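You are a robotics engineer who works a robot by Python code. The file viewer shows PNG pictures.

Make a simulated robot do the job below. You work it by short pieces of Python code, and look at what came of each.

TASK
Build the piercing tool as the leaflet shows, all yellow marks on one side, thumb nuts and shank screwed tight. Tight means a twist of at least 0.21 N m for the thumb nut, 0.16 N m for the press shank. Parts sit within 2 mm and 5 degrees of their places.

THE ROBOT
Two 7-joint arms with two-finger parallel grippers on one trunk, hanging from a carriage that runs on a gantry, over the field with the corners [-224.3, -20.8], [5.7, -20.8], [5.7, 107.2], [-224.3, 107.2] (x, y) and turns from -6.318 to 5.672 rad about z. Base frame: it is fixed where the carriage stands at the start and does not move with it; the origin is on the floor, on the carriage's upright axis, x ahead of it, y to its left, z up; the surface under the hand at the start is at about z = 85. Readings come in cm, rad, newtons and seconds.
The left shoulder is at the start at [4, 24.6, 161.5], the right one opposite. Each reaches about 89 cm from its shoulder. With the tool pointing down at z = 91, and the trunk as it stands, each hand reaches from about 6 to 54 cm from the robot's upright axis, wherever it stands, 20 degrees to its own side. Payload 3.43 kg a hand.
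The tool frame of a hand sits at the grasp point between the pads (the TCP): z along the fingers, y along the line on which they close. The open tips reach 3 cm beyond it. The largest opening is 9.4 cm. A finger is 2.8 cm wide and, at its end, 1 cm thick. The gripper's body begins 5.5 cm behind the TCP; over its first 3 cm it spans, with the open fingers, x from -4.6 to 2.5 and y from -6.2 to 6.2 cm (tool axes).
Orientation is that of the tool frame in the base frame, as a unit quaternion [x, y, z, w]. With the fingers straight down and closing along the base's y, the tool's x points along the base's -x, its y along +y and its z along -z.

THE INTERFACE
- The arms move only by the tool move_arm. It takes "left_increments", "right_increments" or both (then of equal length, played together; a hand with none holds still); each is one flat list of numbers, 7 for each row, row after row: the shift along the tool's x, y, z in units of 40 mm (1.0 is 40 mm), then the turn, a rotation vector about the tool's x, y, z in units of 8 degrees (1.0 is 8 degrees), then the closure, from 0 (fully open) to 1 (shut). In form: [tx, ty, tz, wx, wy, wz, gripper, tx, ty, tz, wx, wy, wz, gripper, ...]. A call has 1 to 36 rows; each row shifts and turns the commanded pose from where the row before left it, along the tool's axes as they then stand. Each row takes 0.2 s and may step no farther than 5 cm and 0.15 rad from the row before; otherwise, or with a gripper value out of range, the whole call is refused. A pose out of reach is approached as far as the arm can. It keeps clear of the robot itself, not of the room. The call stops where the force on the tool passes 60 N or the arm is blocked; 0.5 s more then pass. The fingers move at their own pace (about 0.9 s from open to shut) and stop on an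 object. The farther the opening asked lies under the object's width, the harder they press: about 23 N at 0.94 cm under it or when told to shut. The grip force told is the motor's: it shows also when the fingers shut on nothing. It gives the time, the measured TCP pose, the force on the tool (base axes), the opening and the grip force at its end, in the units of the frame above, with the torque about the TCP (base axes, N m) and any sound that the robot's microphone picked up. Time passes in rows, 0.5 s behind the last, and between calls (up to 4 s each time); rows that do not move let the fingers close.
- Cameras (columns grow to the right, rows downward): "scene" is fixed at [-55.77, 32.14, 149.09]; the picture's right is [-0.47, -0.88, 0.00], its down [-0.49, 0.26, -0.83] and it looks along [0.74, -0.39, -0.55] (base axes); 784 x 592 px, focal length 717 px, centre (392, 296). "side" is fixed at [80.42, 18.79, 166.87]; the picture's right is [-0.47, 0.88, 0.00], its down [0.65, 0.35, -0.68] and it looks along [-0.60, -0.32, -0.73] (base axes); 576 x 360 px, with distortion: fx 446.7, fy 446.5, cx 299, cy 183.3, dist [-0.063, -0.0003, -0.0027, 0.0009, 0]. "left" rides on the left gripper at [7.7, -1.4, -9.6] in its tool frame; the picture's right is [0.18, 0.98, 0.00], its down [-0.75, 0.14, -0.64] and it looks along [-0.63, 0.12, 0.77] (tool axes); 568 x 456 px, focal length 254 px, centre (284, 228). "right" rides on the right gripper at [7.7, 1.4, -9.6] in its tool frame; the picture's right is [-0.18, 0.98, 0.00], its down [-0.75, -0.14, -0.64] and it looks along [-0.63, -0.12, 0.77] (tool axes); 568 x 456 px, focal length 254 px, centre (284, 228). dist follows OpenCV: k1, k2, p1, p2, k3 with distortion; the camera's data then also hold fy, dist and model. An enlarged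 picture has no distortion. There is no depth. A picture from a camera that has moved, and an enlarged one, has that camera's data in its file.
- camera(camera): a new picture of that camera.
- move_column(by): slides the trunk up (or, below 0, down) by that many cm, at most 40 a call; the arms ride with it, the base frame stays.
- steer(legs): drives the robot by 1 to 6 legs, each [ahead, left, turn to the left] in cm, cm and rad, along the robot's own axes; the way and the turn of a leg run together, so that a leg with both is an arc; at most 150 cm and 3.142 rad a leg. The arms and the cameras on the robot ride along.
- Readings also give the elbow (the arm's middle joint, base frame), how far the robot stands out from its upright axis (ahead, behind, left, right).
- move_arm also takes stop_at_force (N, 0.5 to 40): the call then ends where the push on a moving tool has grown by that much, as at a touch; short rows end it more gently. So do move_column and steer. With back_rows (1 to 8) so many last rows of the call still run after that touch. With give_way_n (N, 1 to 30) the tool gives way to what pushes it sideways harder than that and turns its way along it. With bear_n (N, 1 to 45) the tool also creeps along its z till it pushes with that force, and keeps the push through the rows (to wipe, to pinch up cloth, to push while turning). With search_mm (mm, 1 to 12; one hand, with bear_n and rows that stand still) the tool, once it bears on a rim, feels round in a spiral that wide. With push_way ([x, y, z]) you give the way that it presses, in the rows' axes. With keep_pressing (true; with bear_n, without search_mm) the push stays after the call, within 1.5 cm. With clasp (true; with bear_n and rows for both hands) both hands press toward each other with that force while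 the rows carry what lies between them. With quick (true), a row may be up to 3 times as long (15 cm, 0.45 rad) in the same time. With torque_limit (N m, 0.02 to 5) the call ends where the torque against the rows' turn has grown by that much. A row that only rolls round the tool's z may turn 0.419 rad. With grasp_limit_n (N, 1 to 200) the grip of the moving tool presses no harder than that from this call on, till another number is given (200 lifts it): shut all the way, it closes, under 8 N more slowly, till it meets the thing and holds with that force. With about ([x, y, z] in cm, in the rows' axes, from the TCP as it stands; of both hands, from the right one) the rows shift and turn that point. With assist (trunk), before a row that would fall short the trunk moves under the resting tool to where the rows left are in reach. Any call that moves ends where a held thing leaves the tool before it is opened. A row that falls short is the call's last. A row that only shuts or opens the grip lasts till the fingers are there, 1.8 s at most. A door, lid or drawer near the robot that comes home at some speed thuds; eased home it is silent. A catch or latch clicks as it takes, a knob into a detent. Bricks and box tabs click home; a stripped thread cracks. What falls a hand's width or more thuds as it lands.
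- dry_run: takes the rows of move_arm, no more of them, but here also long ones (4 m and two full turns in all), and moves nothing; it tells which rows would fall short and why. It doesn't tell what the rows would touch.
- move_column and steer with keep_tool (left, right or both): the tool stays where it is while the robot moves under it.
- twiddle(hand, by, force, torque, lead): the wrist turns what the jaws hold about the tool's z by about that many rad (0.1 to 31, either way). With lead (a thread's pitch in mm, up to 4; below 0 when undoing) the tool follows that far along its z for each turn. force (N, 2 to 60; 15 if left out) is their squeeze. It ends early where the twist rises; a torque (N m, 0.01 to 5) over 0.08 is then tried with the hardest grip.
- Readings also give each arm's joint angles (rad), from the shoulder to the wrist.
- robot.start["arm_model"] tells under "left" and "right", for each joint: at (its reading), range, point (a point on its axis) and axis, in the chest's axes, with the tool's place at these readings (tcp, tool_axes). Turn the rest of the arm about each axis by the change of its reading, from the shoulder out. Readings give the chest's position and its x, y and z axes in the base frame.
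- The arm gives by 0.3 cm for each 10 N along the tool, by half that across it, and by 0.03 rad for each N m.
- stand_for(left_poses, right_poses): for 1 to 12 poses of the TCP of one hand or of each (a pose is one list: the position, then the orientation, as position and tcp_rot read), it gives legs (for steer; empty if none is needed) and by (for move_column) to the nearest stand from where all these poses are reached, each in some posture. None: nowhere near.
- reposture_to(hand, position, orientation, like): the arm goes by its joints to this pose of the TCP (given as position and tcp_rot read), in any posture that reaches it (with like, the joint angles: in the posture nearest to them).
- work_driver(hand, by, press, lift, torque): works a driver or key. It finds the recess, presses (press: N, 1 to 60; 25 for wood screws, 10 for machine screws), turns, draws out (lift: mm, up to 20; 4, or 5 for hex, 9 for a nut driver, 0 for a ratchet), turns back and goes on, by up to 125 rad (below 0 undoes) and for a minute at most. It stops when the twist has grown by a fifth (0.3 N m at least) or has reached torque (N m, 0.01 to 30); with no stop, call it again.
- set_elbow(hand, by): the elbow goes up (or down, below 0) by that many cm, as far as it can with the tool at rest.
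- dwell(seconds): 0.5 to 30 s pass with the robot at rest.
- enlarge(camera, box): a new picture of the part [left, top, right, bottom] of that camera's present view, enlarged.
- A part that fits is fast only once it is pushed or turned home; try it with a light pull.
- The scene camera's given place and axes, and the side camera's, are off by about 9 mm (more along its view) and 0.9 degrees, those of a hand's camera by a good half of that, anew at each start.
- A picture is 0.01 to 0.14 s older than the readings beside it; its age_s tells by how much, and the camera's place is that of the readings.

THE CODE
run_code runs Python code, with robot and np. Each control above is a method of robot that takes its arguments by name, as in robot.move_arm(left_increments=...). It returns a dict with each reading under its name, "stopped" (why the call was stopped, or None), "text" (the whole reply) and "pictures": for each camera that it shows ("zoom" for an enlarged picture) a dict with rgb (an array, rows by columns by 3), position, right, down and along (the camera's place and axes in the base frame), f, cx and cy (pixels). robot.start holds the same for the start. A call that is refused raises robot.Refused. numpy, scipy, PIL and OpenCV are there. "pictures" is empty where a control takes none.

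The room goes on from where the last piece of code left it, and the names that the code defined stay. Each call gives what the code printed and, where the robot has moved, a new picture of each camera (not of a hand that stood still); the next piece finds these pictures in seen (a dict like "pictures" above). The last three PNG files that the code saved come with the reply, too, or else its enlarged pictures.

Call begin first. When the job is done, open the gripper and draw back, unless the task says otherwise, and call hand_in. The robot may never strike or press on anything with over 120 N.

Request:
begin()

```text
The code runs in /workdir/runs/start0.
t: 0.0
left_position: [43.7, 15.5, 113.01]
left_tcp_rot: [0.0, 1.0, 0.0, 0.0]
left_ft_force: [0.2, -0.2, 0.4]
left_wrist_torque: [0.0, 0.03, 0.0]
left_grip_width: 9.41
left_gripper_force: 0.0
left_joint angles: [0.047, -0.003, -0.237, 1.73, 0.035, -1.777, 0.204]
left_elbow: [8.44, 23.5, 127.85]
right_position: [51.64, -35.6, 113.54]
right_tcp_rot: [0.001, 1.0, 0.0, 0.0]
right_ft_force: [-1.0, -0.3, 0.0]
right_wrist_torque: [0.02, 0.02, 0.0]
right_grip_width: 9.4
right_gripper_force: 0.1
right_joint angles: [0.283, 0.063, 0.22, 1.438, -0.009, -1.728, -0.22]
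right_elbow: [16.4, -27.44, 130.09]
trunk travel left (down, up): [-76.8, 1.3]
robot x, y, heading: [0.1, -0.11, 0.003]
stands out: [56.2, 9.4, 30.4, 41.8]
chest position: [0.13, -0.06, 161.46]
chest axes: [[1.0, 0.0, 0.0], [0.0, 1.0, 0.0], [0.0, 0.0, 1.0]]
at 0 s; pictures: scene, right, left, side
```

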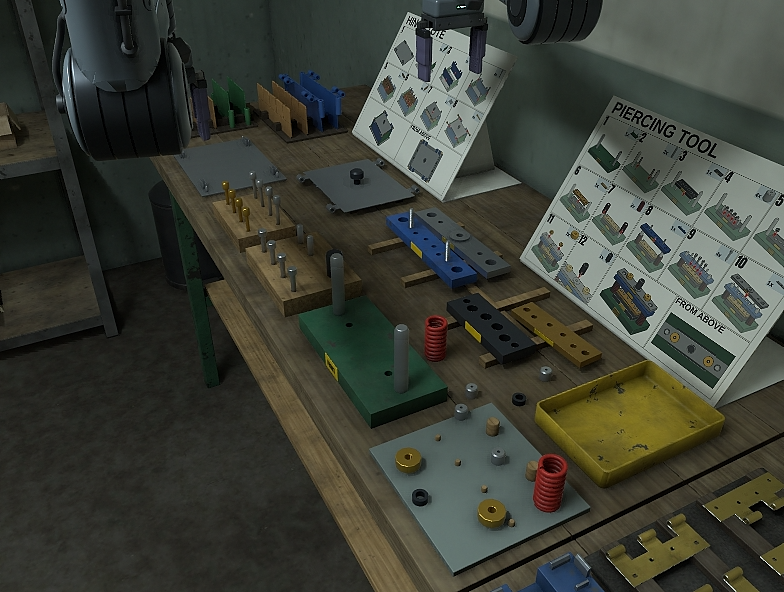

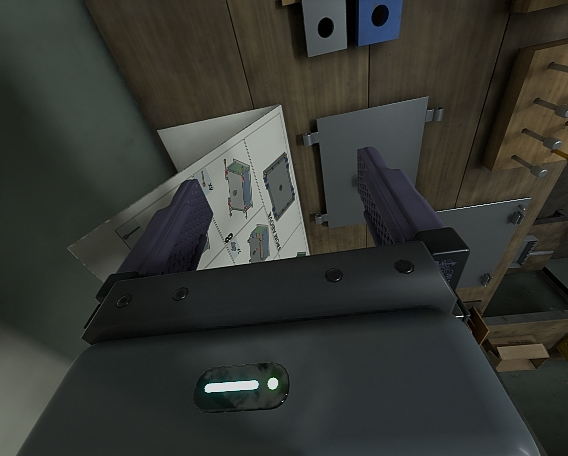

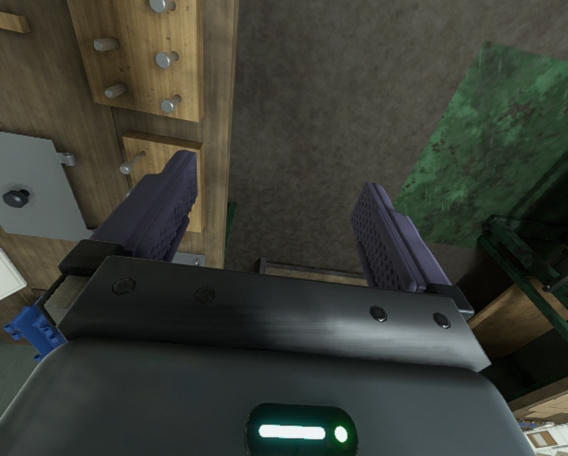

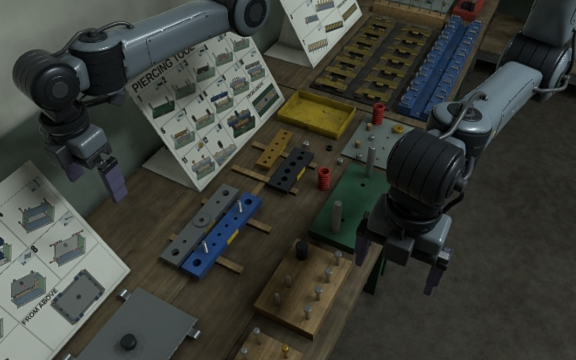

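```python
from PIL import Image
import os
def save(pic,name):
    Image.fromarray(np.asarray(pic['rgb']).astype(np.uint8)).save(name)
r=robot.enlarge(camera='scene',box=[520,90,784,400])
print(r['text']); print(r['pictures']['zoom']['rgb'].shape)
r=robot.enlarge(camera='side',box=[120,30,290,195])
print(robot.start.keys())
print(robot.start['arm_model'])
print([m for m in dir(robot) if not m.startswith('_')])
```

```text
1.91 times; it has an f, cx and cy of its own
(592, 784, 3)
dict_keys(['stopped', 'text', 't', 'left_position', 'left_tcp_rot', 'left_ft_force', 'left_wrist_torque', 'left_grip_width', 'left_gripper_force', 'left_joint angles', 'left_elbow', 'right_position', 'right_tcp_rot', 'right_ft_force', 'right_wrist_torque', 'right_grip_width', 'right_gripper_force', 'right_joint angles', 'right_elbow', 'trunk travel left (down, up)', 'robot x, y, heading', 'stands out', 'chest position', 'chest axes', 'pictures', 'arm_model'])
{'left': {'at': [0.04712, -0.00419, -0.23806, 1.72962, 0.03456, -1.7764, 0.20403], 'range': [[-1.15192, 2.96706], [-0.40143, 2.56563], [-2.56563, 2.56563], [0.03491, 2.51327], [-1.46608, 1.46608], [-2.00713, 2.00713], [-3.00197, 3.00197]], 'point': [[4.0, 17.32, 0.0], [4.0, 24.62, 0.0], [4.48, 24.58, -10.15], [8.63, 23.74, -33.69], [36.17, 17.04, -30.98], [43.67, 15.49, -29.38], [43.67, 15.49, -34.88]], 'axis': [[0.0, -1.0, 0.0], [0.9989, 0.0, 0.0471], [-0.0471, 0.0041, 0.9989], [-0.2357, -0.9718, -0.0071], [-0.2, 0.0414, 0.9789], [-0.2028, -0.9792, 0.0], [-0.0001, 0.0, 1.0]], 'slides': [False, False, False, False, False, False, False], 'tcp': [43.67, 15.49, -48.38], 'tool_axes': [[-1.0, 0.0001, -0.0001], [0.0001, 1.0, 0.0], [0.0001, 0.0, -1.0]]}, 'right': {'at': [0.28309, 0.0637, 0.22009, 1.43815, -0.00873, -1.72805, -0.22026], 'range': [[-1.15192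, 2.96706], [-0.40143, 2.56563], [-2.56563, 2.56563], [0.03491, 2.51327], [-1.46608, 1.46608], [-2.00713, 2.00713], [-3.00197, 3.00197]], 'point': [[4.0, -17.32, 0.0], [4.0, -24.62, 0.0], [6.83, -25.26, -9.74], [16.36, -27.46, -31.57], [44.06, -33.91, -30.22], [51.6, -35.6, -29.0], [51.6, -35.6, -34.5]], 'axis': [[0.0, -1.0, 0.0], [-0.9602, 0.0, -0.2793], [0.2788, -0.0636, -0.9582], [-0.227, -0.9739, -0.0014], [0.1529, -0.0343, -0.9877], [-0.2186, -0.9758, 0.0], [0.0, 0.0, -1.0]], 'slides': [False, False, False, False, False, False, False], 'tcp': [51.6, -35.6, -48.0], 'tool_axes': [[-1.0, 0.0, 0.0], [0.0, 1.0, 0.0], [0.0, 0.0, -1.0]]}}
['Refused', 'start']
at 0 s; pictures: 002_zoom.png, 003_zoom.png
```

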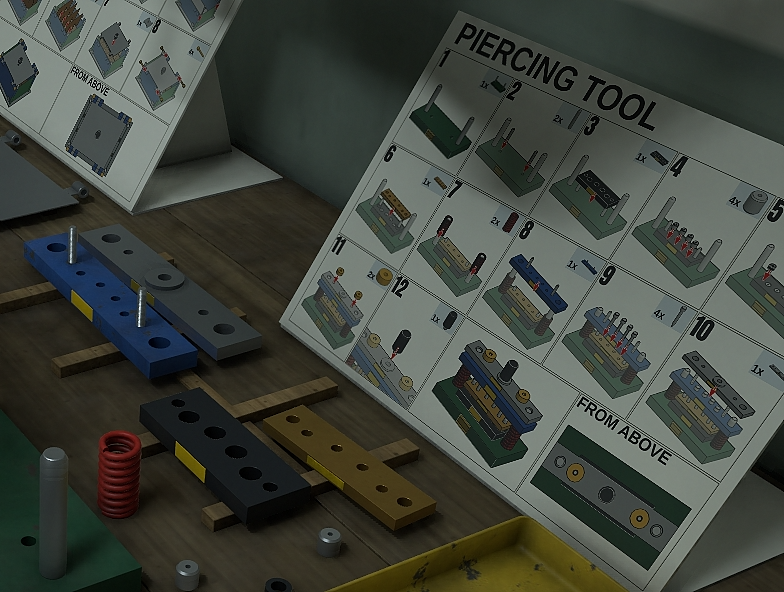

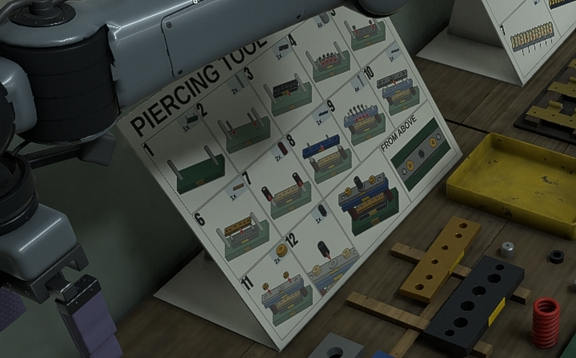

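```python
def zoom(cam,box,name=None,gain=1.0):
    r=robot.enlarge(camera=cam,box=[float(b) for b in box])
    p=r['pictures']['zoom']
    if name:
        a=np.asarray(p['rgb']).astype(float)*gain
        Image.fromarray(np.clip(a,0,255).astype(np.uint8)).save(name)
    return p
z=zoom('scene',[580,115,710,213],'a.png',1.7)
z=zoom('scene',[670,150,784,260],'b.png',1.5)
z=zoom('scene',[545,160,675,258],'c.png',1.5)
```

```text
at 0 s; pictures: a.png, b.png, c.png
```

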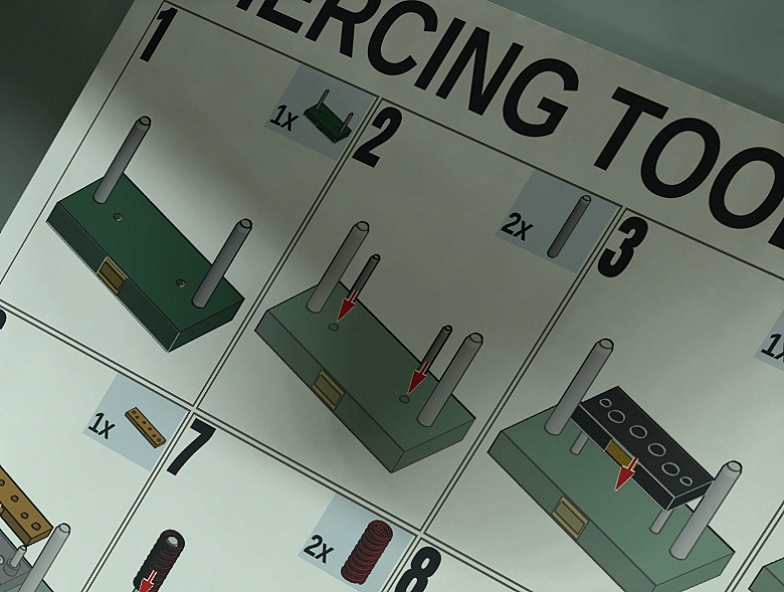

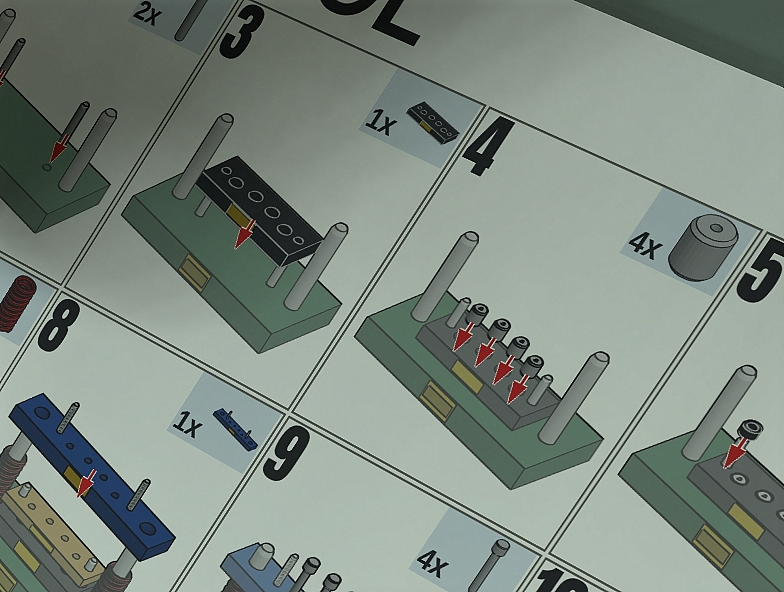

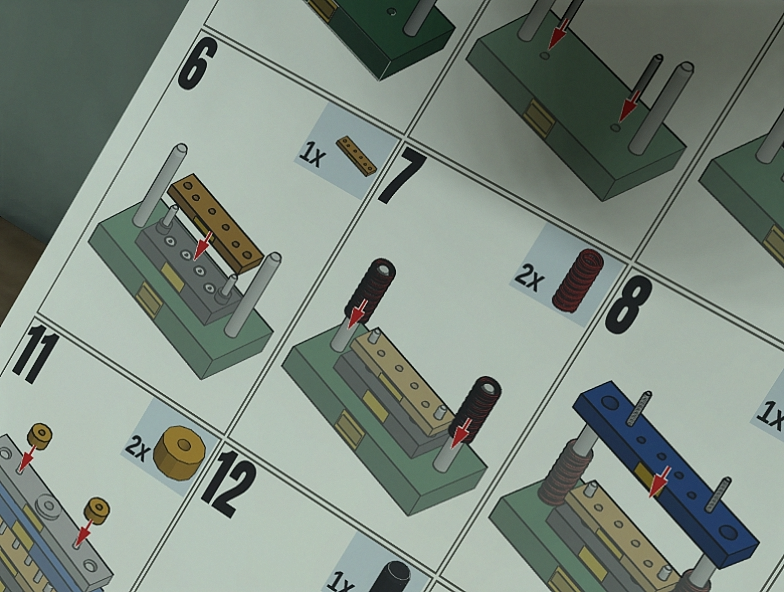

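```python
z=zoom('scene',[520,210,650,308],'a.png',1.6)
z=zoom('scene',[654,225,784,323],'b.png',1.5)
z=zoom('scene',[590,260,750,390],'c.png',1.5)
```

```text
at 0 s; pictures: a.png, b.png, c.png
```

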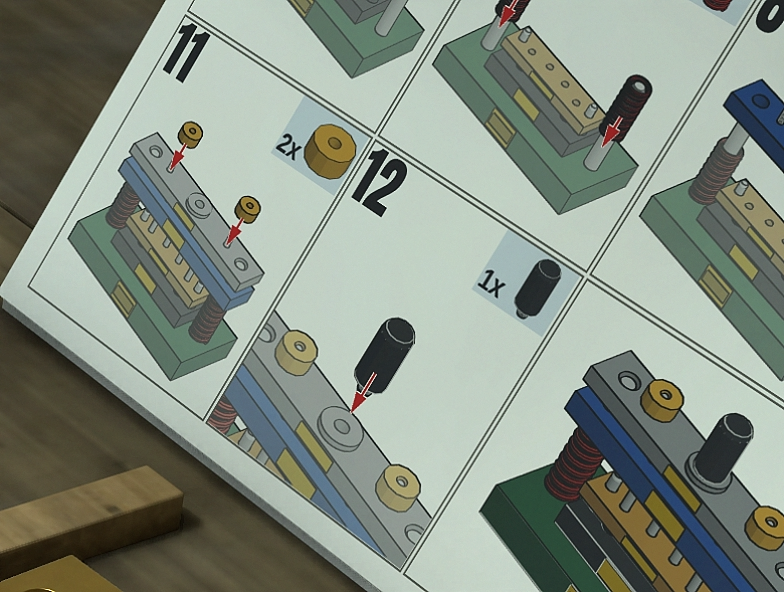

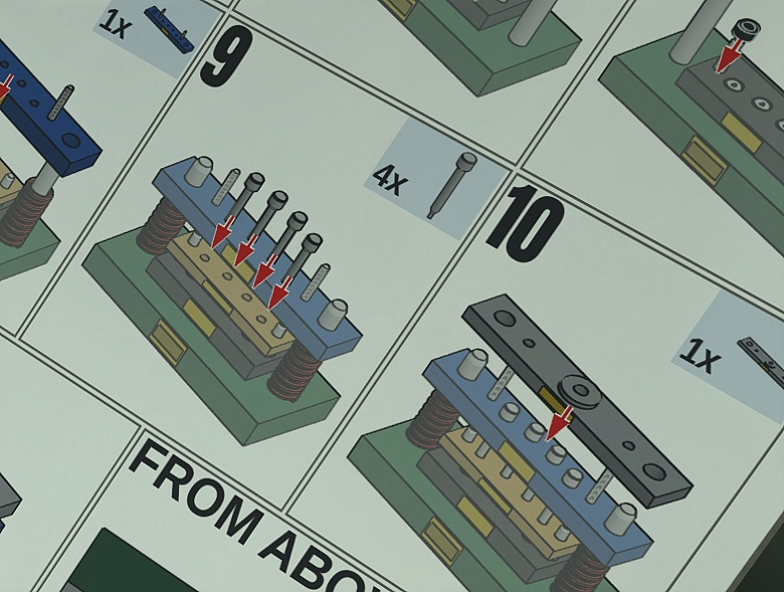

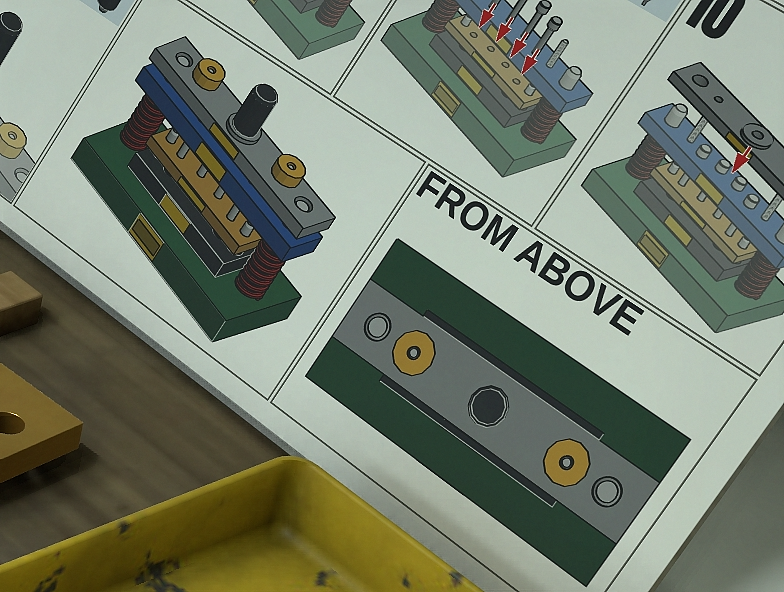

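```python
z=zoom('side',[195,20,275,70],'a.png',1.6)
z=zoom('scene',[350,370,610,580],'b.png',1.5)
z=zoom('scene',[200,160,380,320],'c.png',1.5)
```

```text
at 0 s; pictures: a.png, b.png, c.png
```

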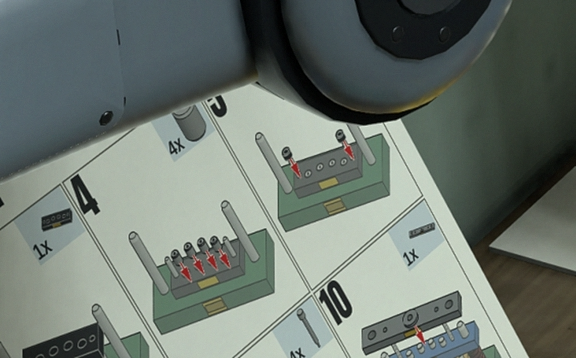

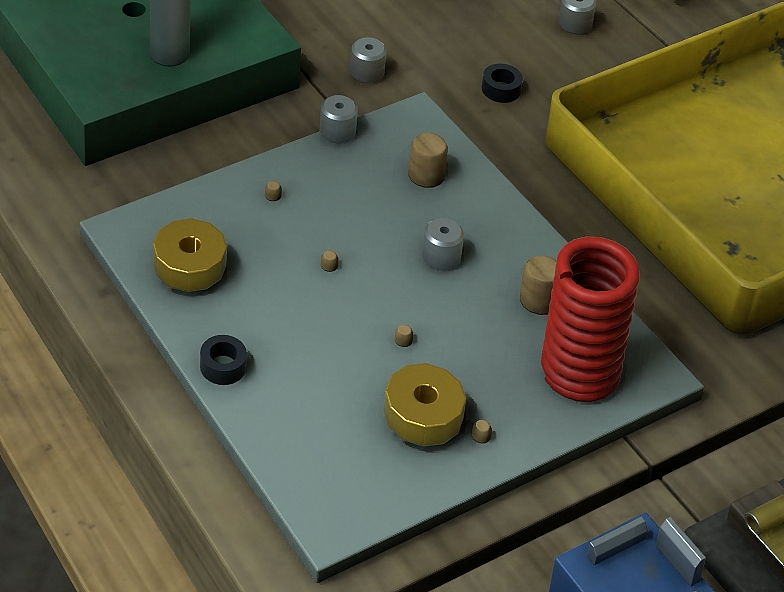

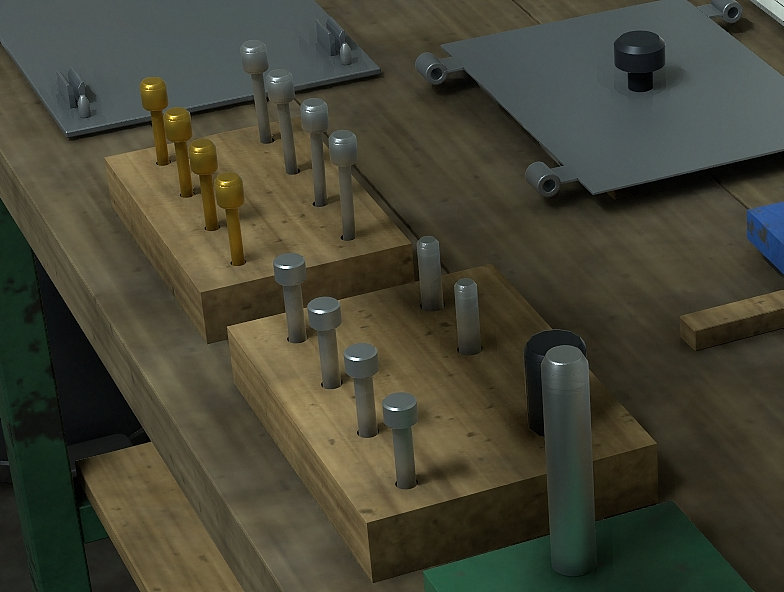

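```python
z=zoom('scene',[280,240,470,430],'a.png',1.6)
z=zoom('scene',[360,190,530,300],'b.png',1.5)
z=zoom('scene',[420,275,620,415],'c.png',1.5)
```

```text
at 0 s; pictures: a.png, b.png, c.png
```

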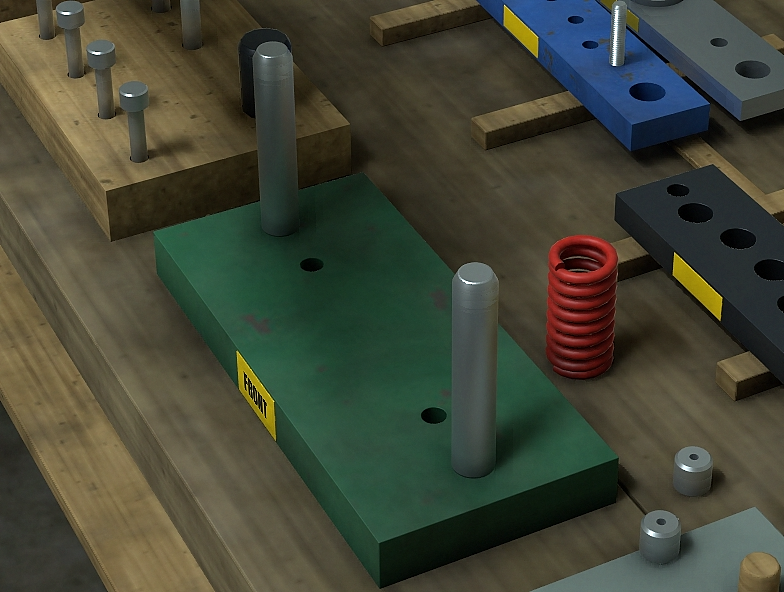

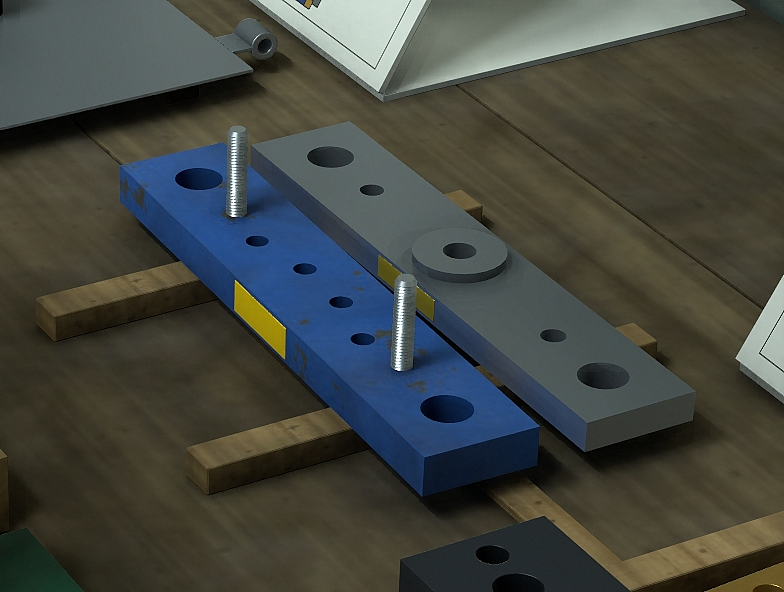

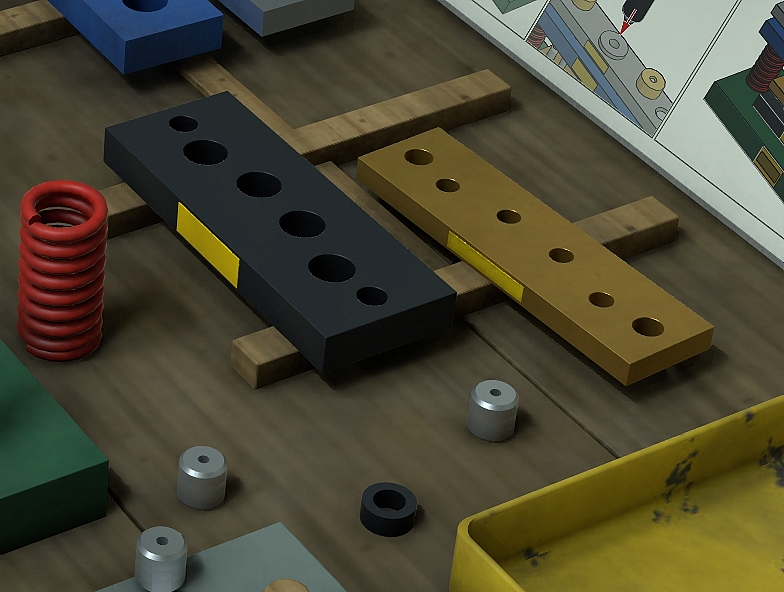

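```python
import time, cv2
from scipy.spatial.transform import Rotation as Rot
np.set_printoptions(precision=3,suppress=True,linewidth=160)
P0=robot.start['pictures']
for k,p in P0.items():
    print(k,{a:(b if a!='rgb' else b.shape) for a,b in p.items()})
def ray(p,uv):
    u,v=uv
    if p.get('dist') is not None:
        K=np.array([[p['f'],0,p['cx']],[0,p.get('fy',p['f']),p['cy']],[0,0,1]])
        x,y=cv2.undistortPoints(np.array([[[u,v]]],float),K,np.array(p['dist'],float)).ravel()
    else:
        x=(u-p['cx'])/p['f'];y=(v-p['cy'])/p.get('fy',p['f'])
    d=np.array(p['along'])+x*np.array(p['right'])+y*np.array(p['down'])
    return np.array(p['position'],float),d/np.linalg.norm(d)
def onz(p,uv,z):
    o,d=ray(p,uv); return o+d*(z-o[2])/d[2]
def tri(obs):
    A=np.zeros((3,3));b=np.zeros(3)
    rs=[ray(p,uv) for p,uv in obs]
    for o,d in rs:
        M=np.eye(3)-np.outer(d,d);A+=M;b+=M@o
    X=np.linalg.solve(A,b)
    return X,[float(np.linalg.norm((np.eye(3)-np.outer(d,d))@(X-o))) for o,d in rs]
S,D=P0['scene'],P0['side']
for n,a,b in [('pillar1 top',(336,256),(337,203)),('pillar2 top',(401,327),(372,149)),('spring top',(436,321),(324,172)),('stud1',(411,210),(204,241)),('stud2',(447,240),(239,202)),('spring2',(552,462),(379,105)),('shank',(333,252),(302,244))]:
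    print(n,tri([(S,a),(D,b)]))
for n,uv in [('leaflet bl',(520,260)),('leaflet br',(722,405)),('hinge leaflet br',(443,201)),('bench edge',(412,590)),('bench edge',(165,160)),('tray',(630,420)),('nut1',(408,462)),('nut2',(491,515)),('die',(490,330)),('strip',(557,335)),('punch',(290,290))]:
    print(n,onz(S,uv,85.5))
print(z.keys(), z['f'],z['cx'],z['cy'])
```

```text
scene {'position': array([-55.77,  32.14, 149.09]), 'right': array([-0.466, -0.885,  0.   ]), 'down': array([-0.489,  0.257, -0.834]), 'along': array([ 0.738, -0.388, -0.552]), 'f': 716.6, 'cx': 392.0, 'cy': 296.0, 'age_s': 0.07, 'rgb': (592, 784, 3)}
right {'position': array([ 43.85, -34.3 , 123.12]), 'right': array([0.185, 0.983, 0.   ]), 'down': array([ 0.753, -0.142,  0.642]), 'along': array([ 0.631, -0.119, -0.767]), 'f': 253.5, 'cx': 284.0, 'cy': 228.0, 'age_s': 0.016, 'rgb': (456, 568, 3)}
left {'position': array([ 36.02,  14.  , 122.77]), 'right': array([-0.184,  0.983, -0.001]), 'down': array([0.754, 0.141, 0.642]), 'along': array([ 0.631,  0.117, -0.767]), 'f': 253.5, 'cx': 284.0, 'cy': 228.0, 'age_s': 0.036, 'rgb': (456, 568, 3)}
side {'position': array([ 80.42,  18.79, 166.87]), 'right': array([-0.471,  0.882,  0.   ]), 'down': array([ 0.647,  0.345, -0.68 ]), 'along': array([-0.6  , -0.32 , -0.733]), 'f': 446.7, 'cx': 299.0, 'cy': 183.3, 'fy': 446.5, 'dist': array([-0.063, -0.   , -0.003,  0.001,  0.   ]), 'model': 'radial', 'age_s': 0.108, 'rgb': (360, 576, 3)}
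pillar1 top (array([25.308, -1.77 , 97.951]), [0.15791952888111283, 0.1579195288811068])
pillar2 top (array([ 6.454, -1.823, 97.547]), [0.04693968113991097, 0.04693968113991447])
spring top (array([ 12.736, -10.708,  91.486]), [0.09928145513760286, 0.09928145513759079])
stud1 (array([ 42.695, -23.404,  92.234]), [0.07646900794019683, 0.07646900794018761])
stud2 (array([ 30.385, -23.07 ,  92.235]), [0.28037638345067056, 0.28037638345068283])
spring2 (array([-16.206,  -8.007,  92.444]), [0.1277882050394125, 0.1277882050394107])
shank (array([34.422, -5.006, 93.022]), [0.06723155429515912, 0.06723155429515829])
leaflet bl [ 28.795 -37.535  85.5  ]
leaflet br [-13.763 -38.707  85.5  ]
hinge leaflet br [ 54.925 -37.725  85.5  ]
bench edge [-18.508  10.278  85.5  ]
bench edge [101.991   6.818  85.5  ]
tray [-10.288 -26.072  85.5  ]
nut1 [-3.398  2.411 85.5  ]
nut2 [-14.498  -1.892  85.5  ]
die [ 14.129 -21.27   85.5  ]
strip [  8.452 -29.36   85.5  ]
punch [38.436  1.289 85.5  ]
dict_keys(['position', 'right', 'down', 'along', 'f', 'cx', 'cy', 'age_s', 'rgb']) 2809.2 -109.8 103.9
at 0 s; pictures: none, as the robot has not moved
```

```python
import pickle
st=dict(robot.start)
GR={'left':0.0,'right':0.0}
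def upd(r):
    for k,v in r.items():
        if k not in('pictures',): st[k]=v
    return r
def pose(h): return np.array(st[h+'_position'],float),Rot.from_quat(st[h+'_tcp_rot'])
def Rdown(yaw_deg,tilt_deg=0,roll_deg=0):
    # yaw 0: tool x along -x base (camera at -x). tilt about tool y, roll about tool x
    return Rot.from_euler('z',yaw_deg,degrees=True)*Rot.from_quat([0,1,0,0])*Rot.from_euler('y',tilt_deg,degrees=True)*Rot.from_euler('x',roll_deg,degrees=True)
def clos(w): return float(np.clip(1-w/9.4,0,1))
def mkrows(p0,R0,p1,R1,g,step=3.0,astep=0.12,n=None):
    d=np.array(p1,float)-p0; rv=(R0.inv()*R1).as_rotvec()
    if n is None: n=int(max(1,np.ceil(np.linalg.norm(d)/step-1e-9),np.ceil(np.linalg.norm(rv)/astep-1e-9)))
    rows=[];R=R0
    for i in range(n):
        t=R.inv().apply(d/n)
        rows.append(list(t/4.0)+list(np.degrees(rv/n)/8.0)+[g])
        R=R*Rot.from_rotvec(rv/n)
    return rows
def flat(rows): return [float(x) for r in rows for x in r]
def show(h):
    p,R=pose(h)
    e=(R*Rot.from_quat([0,1,0,0]).inv()).as_euler('ZYX',degrees=True)
    print(h,'t',st['t'],'p',p,'ypr',e,'F',st[h+'_ft_force'],'T',st[h+'_wrist_torque'],'w',st[h+'_grip_width'],'gf',st[h+'_gripper_force'],'stop',st['stopped'])
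def extra(r):
    keys=('t:','left_','right_','trunk travel','robot x','stands out','chest ')
    for l in r['text'].split('\n'):
        if l.strip() and not l.startswith(keys): print('   >>',l)
def send(h,rows,**kw):
    r=upd(robot.move_arm(**{h+'_increments':flat(rows)},**kw)); GR[h]=rows[-1][6]; extra(r); return r
def goto(h,p=None,R=None,w=None,step=3.0,astep=0.12,quiet=False,**kw):
    p0,R0=pose(h)
    if p is None:p=p0
    if R is None:R=R0
    g=GR[h] if w is None else clos(w)
    rows=mkrows(p0,R0,p,R,g,step,astep)
    while rows:
        r=send(h,rows[:36],**kw); rows=rows[36:]
        if r['stopped']: break
    if not quiet: show(h)
    return r
REF={}
for cam,boxes in [('scene',[[x,y,x+130,y+98] for x in range(200,620,110) for y in range(170,500,80)])]:
    for b in boxes: REF[(cam,tuple(b))]=zoom(cam,b)
r=goto('right',[42,-26,120],Rdown(0)); print(r['text'])
r=goto('left',[42,20,120],Rdown(0))
save(r['pictures']['left'],'a.png')
```

```text
>> right hand out of reach, approached as far as the arm can: row 2 (row 2: the arm would meet the robot's body; short by 1.7 cm and 0.0 rad)
   >> right joints allow a turn about the tool's z of: [0.0, -3.665]
right t 1.8 p [ 49.35 -33.4  114.9 ] ypr [-0.114 -0.115 -0.114] F [-0.7, 0.2, 0.1] T [0.01, -0.03, -0.02] w 9.4 gf 0.0 stop None
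t: 1.8
left_position: [43.71, 15.49, 113.02]
left_tcp_rot: [0.0, 1.0, 0.0, 0.0]
left_ft_force: [-0.5, -0.3, -0.4]
left_wrist_torque: [0.04, 0.02, 0.0]
left_grip_width: 9.41
left_gripper_force: 0.1
left_joint angles: [0.047, -0.005, -0.237, 1.731, 0.035, -1.778, 0.204]
left_elbow: [8.5, 23.62, 127.73]
right_position: [49.35, -33.4, 114.9]
right_tcp_rot: [0.001, 1.0, -0.001, 0.001]
right_ft_force: [-0.7, 0.2, 0.1]
right_wrist_torque: [0.01, -0.03, -0.02]
right_grip_width: 9.4
right_gripper_force: 0.0
right_joint angles: [0.26, 0.176, -0.11, 1.503, 0.853, -1.834, -0.773]
right_elbow: [15.55, -30.55, 129.73]
right hand out of reach, approached as far as the arm can: row 2 (row 2: the arm would meet the robot's body; short by 1.7 cm and 0.0 rad)
right joints allow a turn about the tool's z of: [0.0, -3.665]
trunk travel left (down, up): [-76.8, 1.3]
robot x, y, heading: [0.1, -0.11, 0.003]
stands out: [54.8, 9.4, 30.4, 39.6]
chest position: [0.14, -0.06, 161.41]
chest axes: [[1.0, 0.0, 0.0001], [0.0, 1.0, 0.0], [-0.0001, 0.0, 1.0]]
   >> left hand out of reach, approached as far as the arm can: row 2 (row 2: the arm would meet the robot's body; short by 0.7 cm and 0.0 rad)
   >> left joints allow a turn about the tool's z of: [0.0, -3.316]
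left t 3.4 p [ 42.7   18.01 117.1 ] ypr [ 0.     0.    -0.115] F [-0.5, -0.6, -0.1] T [0.0, 0.0, -0.03] w 9.41 gf 0.2 stop None
Traceback (most recent call last):
  File "code7", line 50, in <module>
    save(r['pictures']['left'],'a.png')
         ~~~~~~~~~~~~~^^^^^^^^
KeyError: 'left'
at 3 s; pictures: scene, right, left, side, 033_zoom.png, 034_zoom.png, 035_zoom.png
```

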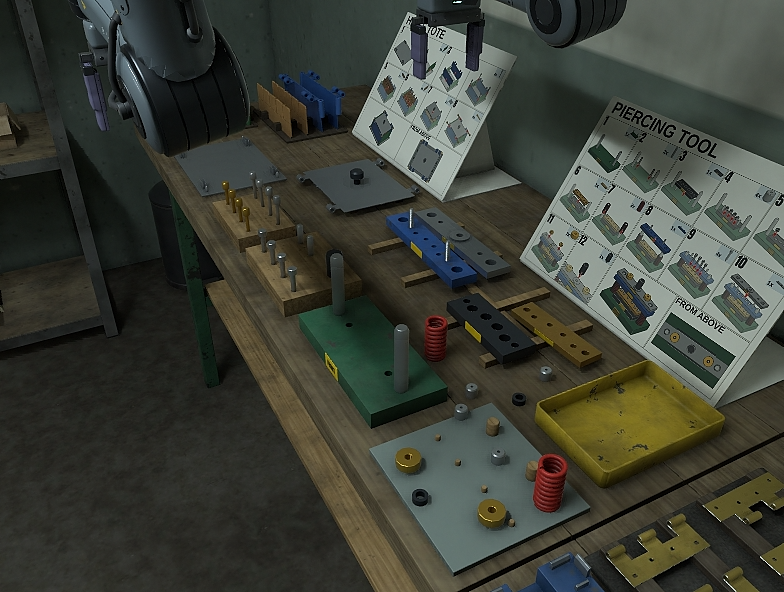

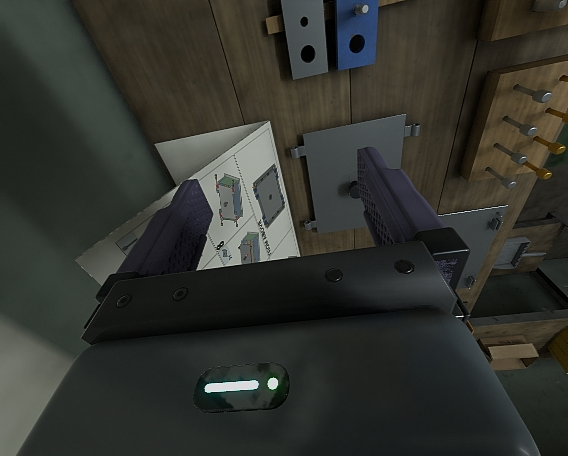

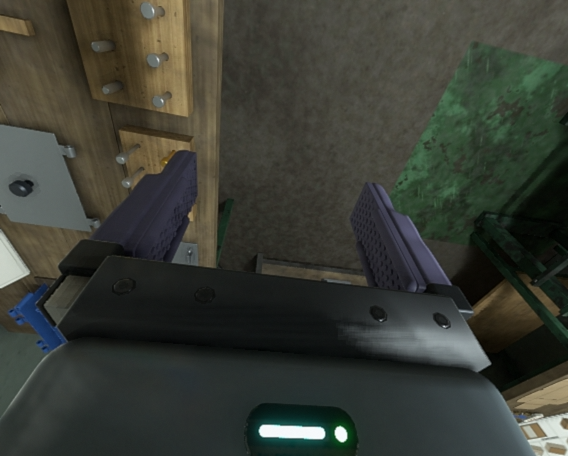

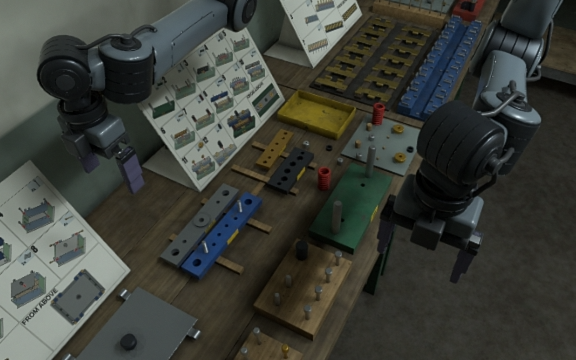

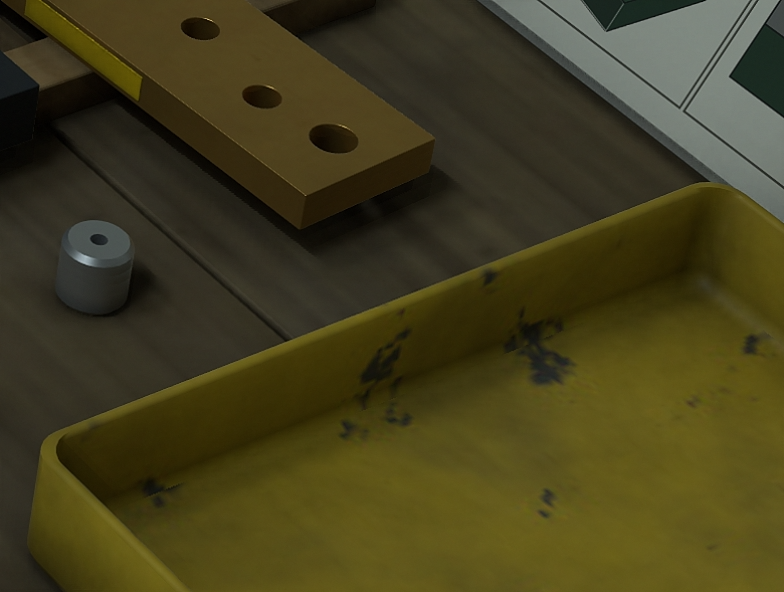

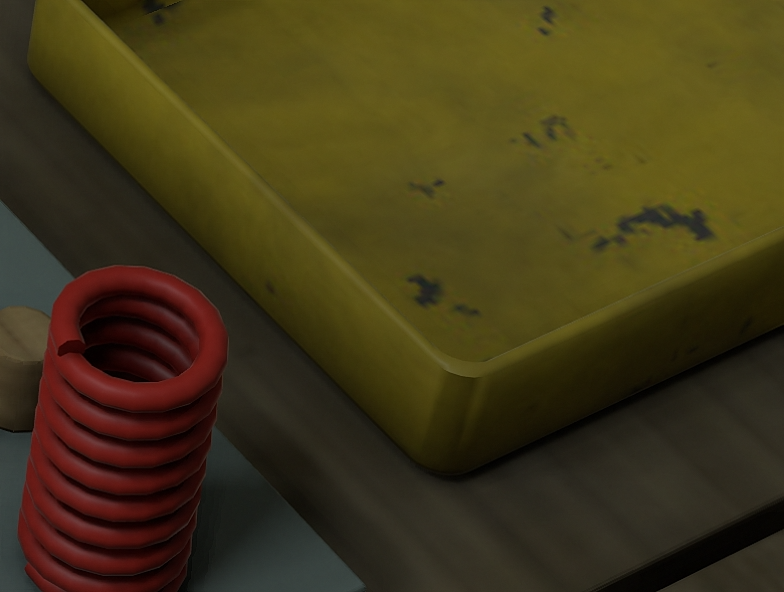

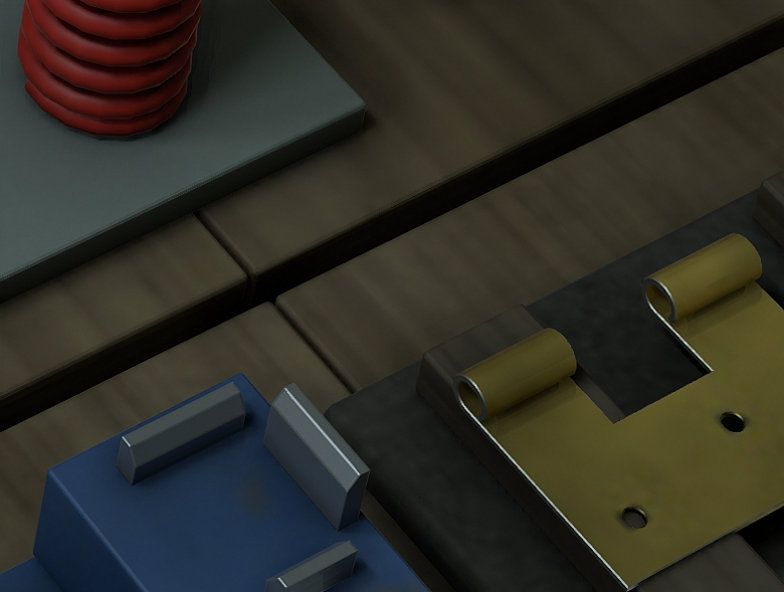

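```python
r=upd(robot.steer(legs=[[0,42,0]])); extra(r); print(st['robot x, y, heading'])
r=upd(robot.steer(legs=[[0,0,-np.pi/2]])); print(r['text'])
```

```text
[-0.13, 41.76, -0.002]
t: 10.0
left_position: [18.88, -0.84, 117.08]
left_tcp_rot: [0.701, 0.713, 0.0, 0.0]
left_ft_force: [-0.5, 0.1, 0.2]
left_wrist_torque: [-0.02, -0.03, -0.02]
left_grip_width: 9.41
left_gripper_force: 0.1
left_joint angles: [0.03, -0.162, 0.044, 1.847, -0.511, -1.911, 0.447]
left_elbow: [19.58, 33.77, 128.17]
right_position: [-32.4, -8.46, 114.83]
right_tcp_rot: [0.701, 0.713, 0.0, 0.0]
right_ft_force: [-0.8, 0.5, 0.2]
right_wrist_torque: [0.02, 0.02, 0.02]
right_grip_width: 9.4
right_gripper_force: 0.1
right_joint angles: [0.26, 0.175, -0.108, 1.501, 0.852, -1.833, -0.773]
right_elbow: [-29.88, 25.12, 129.9]
trunk travel left (down, up): [-76.7, 1.4]
robot x, y, heading: [-0.23, 41.76, -1.55]
stands out: [54.8, 9.4, 31.2, 39.5]
chest position: [0.02, 41.41, 161.4]
chest axes: [[0.018, -0.9998, 0.0], [0.9998, 0.018, 0.0001], [-0.0001, 0.0, 1.0]]
at 10 s; pictures: scene, right, left, side
```

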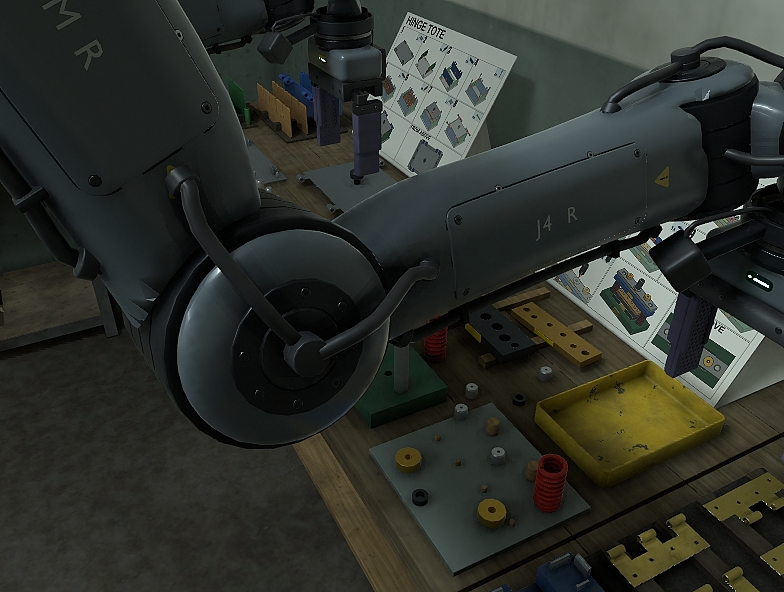

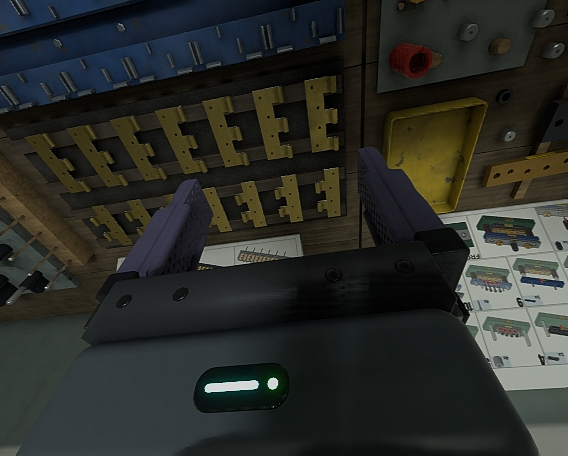

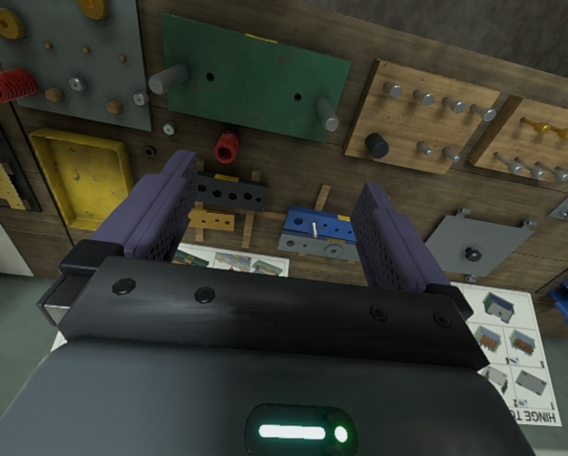

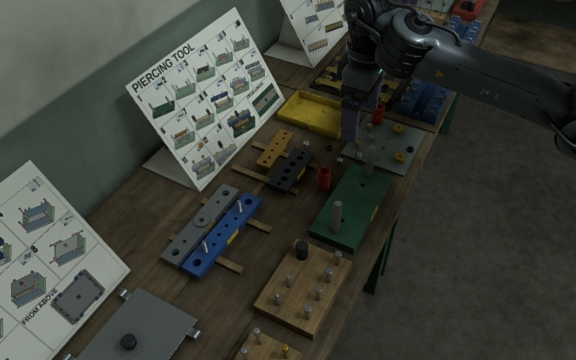

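```python
AM=robot.start['arm_model']
def fk(h,q,chest=None,CA=None):
    m=AM[h]; pts=[np.array(p,float) for p in m['point']]; ax=[np.array(a,float) for a in m['axis']]
    R=np.eye(3);t=np.zeros(3);J=[]
    for i in range(7):
        a=R@ax[i];p=R@pts[i]+t;J.append((p,a))
        Ri=Rot.from_rotvec(a/np.linalg.norm(a)*(q[i]-m['at'][i])).as_matrix()
        R=Ri@R;t=Ri@(t-p)+p
    tcp=R@np.array(m['tcp'])+t;TR=R@np.array(m['tool_axes']).T
    if chest is None: chest=np.array(st['chest position'])
    if CA is None: CA=np.array(st['chest axes']).T
    return chest+CA@tcp,CA@TR,[(chest+CA@p,CA@a) for p,a in J]
for h in('left','right'):
    p,R,J=fk(h,st[h+'_joint angles']); print(h,p,st[h+'_position'],st[h+'_tcp_rot'],J[3][0],st[h+'_elbow'])
    P,Rr=pose(h); c=seen[h]
    print('  cam in tool',Rr.inv().apply(c['position']-P),Rr.inv().apply(c['right']),Rr.inv().apply(c['down']),Rr.inv().apply(c['along']), repr(c['position'].tolist()), c['right'].tolist())
    c=P0[h];P=np.array(robot.start[h+'_position']);Rr=Rot.from_quat(robot.start[h+'_tcp_rot'])
    print('  cam in tool',Rr.inv().apply(c['position']-P),Rr.inv().apply(c['right']),Rr.inv().apply(c['down']),Rr.inv().apply(c['along']))
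for i in range(3):
    r=robot.camera(camera='left'); print(r['text'], r['pictures']['left']['position'])
p0,R0=pose('left')
r=robot.dry_run(left_increments=flat(mkrows(p0,R0,[16,-2,105],Rdown(0),0)))
print(r)
```

```text
left [ 18.89   -0.94  116.949] [18.88, -0.84, 117.08] [0.701, 0.713, 0.0, 0.0] [ 19.457  33.632 128.058] [19.58, 33.77, 128.17]
  cam in tool [ 7.647 -1.53  -9.59 ] [ 0.185  0.983 -0.   ] [-0.754  0.142 -0.641] [-0.63   0.119  0.767] [17.22, 6.78, 126.67] [0.9795, 0.2015, 0.0004]
  cam in tool [ 7.68 -1.5  -9.76] [0.184 0.983 0.001] [-0.754  0.141 -0.642] [-0.631  0.117  0.767]
right [-32.454  -8.517 114.73 ] [-32.4, -8.46, 114.83] [0.701, 0.713, 0.0, 0.0] [-29.878  25.273 129.901] [-29.88, 25.12, 129.9]
  cam in tool [ 7.647  1.44  -9.58 ] [-0.185  0.983 -0.002] [-0.753 -0.142 -0.643] [-0.632 -0.117  0.766] [-31.09, -0.79, 124.41] [0.9858, -0.1679, 0.0018]
  cam in tool [ 7.793  1.284 -9.58 ] [-0.183  0.983 -0.   ] [-0.754 -0.141 -0.642] [-0.631 -0.117  0.767]
taken [ 17.22   6.78 126.67]
taken [ 17.22   6.78 126.67]
taken [ 17.22   6.78 126.67]
{'stopped': None, 'text': 'every row is in reach', 'every row is in reach': '', 'pictures': {}}
at 10 s; pictures: scene, side
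```

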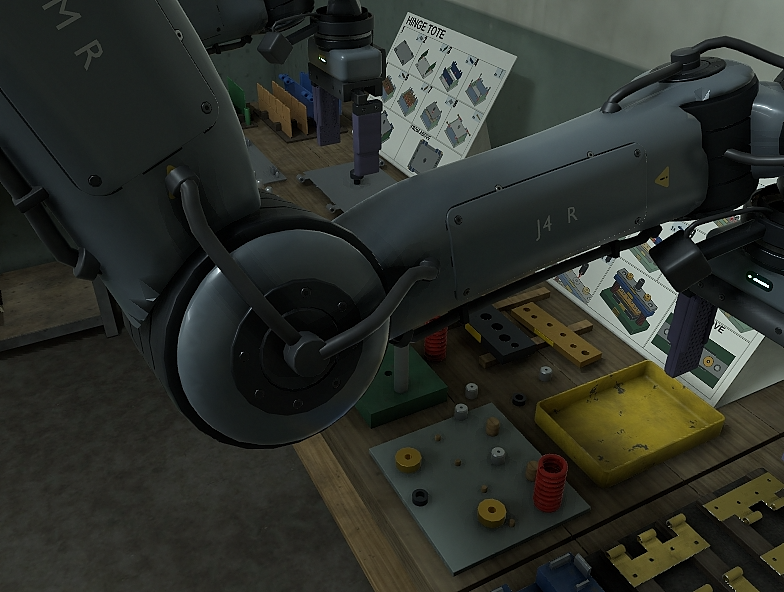

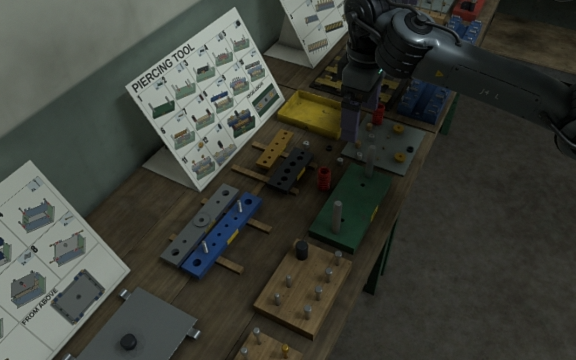

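```python
def dry(h,p,R,step=3.0):
    p0,R0=pose(h)
    r=robot.dry_run(**{h+'_increments':flat(mkrows(p0,R0,p,R,GR[h],step)[:36])}); return r['text']
r=goto('left',[20,-8,108],Rdown(-90))
r=goto('right',[-24,-12,106],Rdown(-90))
r=upd(robot.steer(legs=[[22,4.5,-0.018]],keep_tool='both')); print(r['text'])
```

```text
>> left joints allow a turn about the tool's z of: [5.061, -4.189]
left t 11.3 p [ 20.02  -7.98 107.72] ypr [-89.838  -0.081  -0.081] F [-0.2, 0.6, 0.0] T [0.0, 0.0, 0.02] w 9.41 gf 0.1 stop None
   >> right joints allow a turn about the tool's z of: [1.745, -5.585]
right t 12.8 p [-24.   -11.97 105.86] ypr [-90.     -0.162  -0.162] F [0.8, 0.3, 0.6] T [0.02, -0.01, 0.02] w 9.4 gf 0.0 stop None
t: 17.9
left_position: [19.96, -7.75, 107.86]
left_tcp_rot: [0.708, 0.706, 0.0, 0.0]
left_ft_force: [-0.7, 0.6, 1.0]
left_wrist_torque: [-0.02, 0.01, 0.01]
left_grip_width: 9.41
left_gripper_force: 0.2
left_joint angles: [-0.393, 0.077, -0.215, 1.998, -0.443, -1.6, 0.67]
left_elbow: [31.63, 25.72, 129.18]
right_position: [-24.11, -11.64, 105.94]
right_tcp_rot: [0.709, 0.705, -0.001, 0.0]
right_ft_force: [-1.3, -0.7, 0.0]
right_wrist_torque: [0.03, -0.01, 0.0]
right_grip_width: 9.4
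right_gripper_force: 0.0
right_joint angles: [-0.262, 0.024, -0.082, 1.838, 0.953, -1.576, -0.866]
right_elbow: [-20.38, 21.59, 127.98]
trunk travel left (down, up): [-76.7, 1.4]
robot x, y, heading: [4.7, 19.87, -1.576]
stands out: [36.9, 12.9, 32.4, 35.0]
chest position: [4.68, 19.83, 161.52]
chest axes: [[-0.0018, -1.0, -0.0001], [1.0, -0.0018, 0.0], [0.0, -0.0001, 1.0]]
at 18 s; pictures: scene, right, left, side
```

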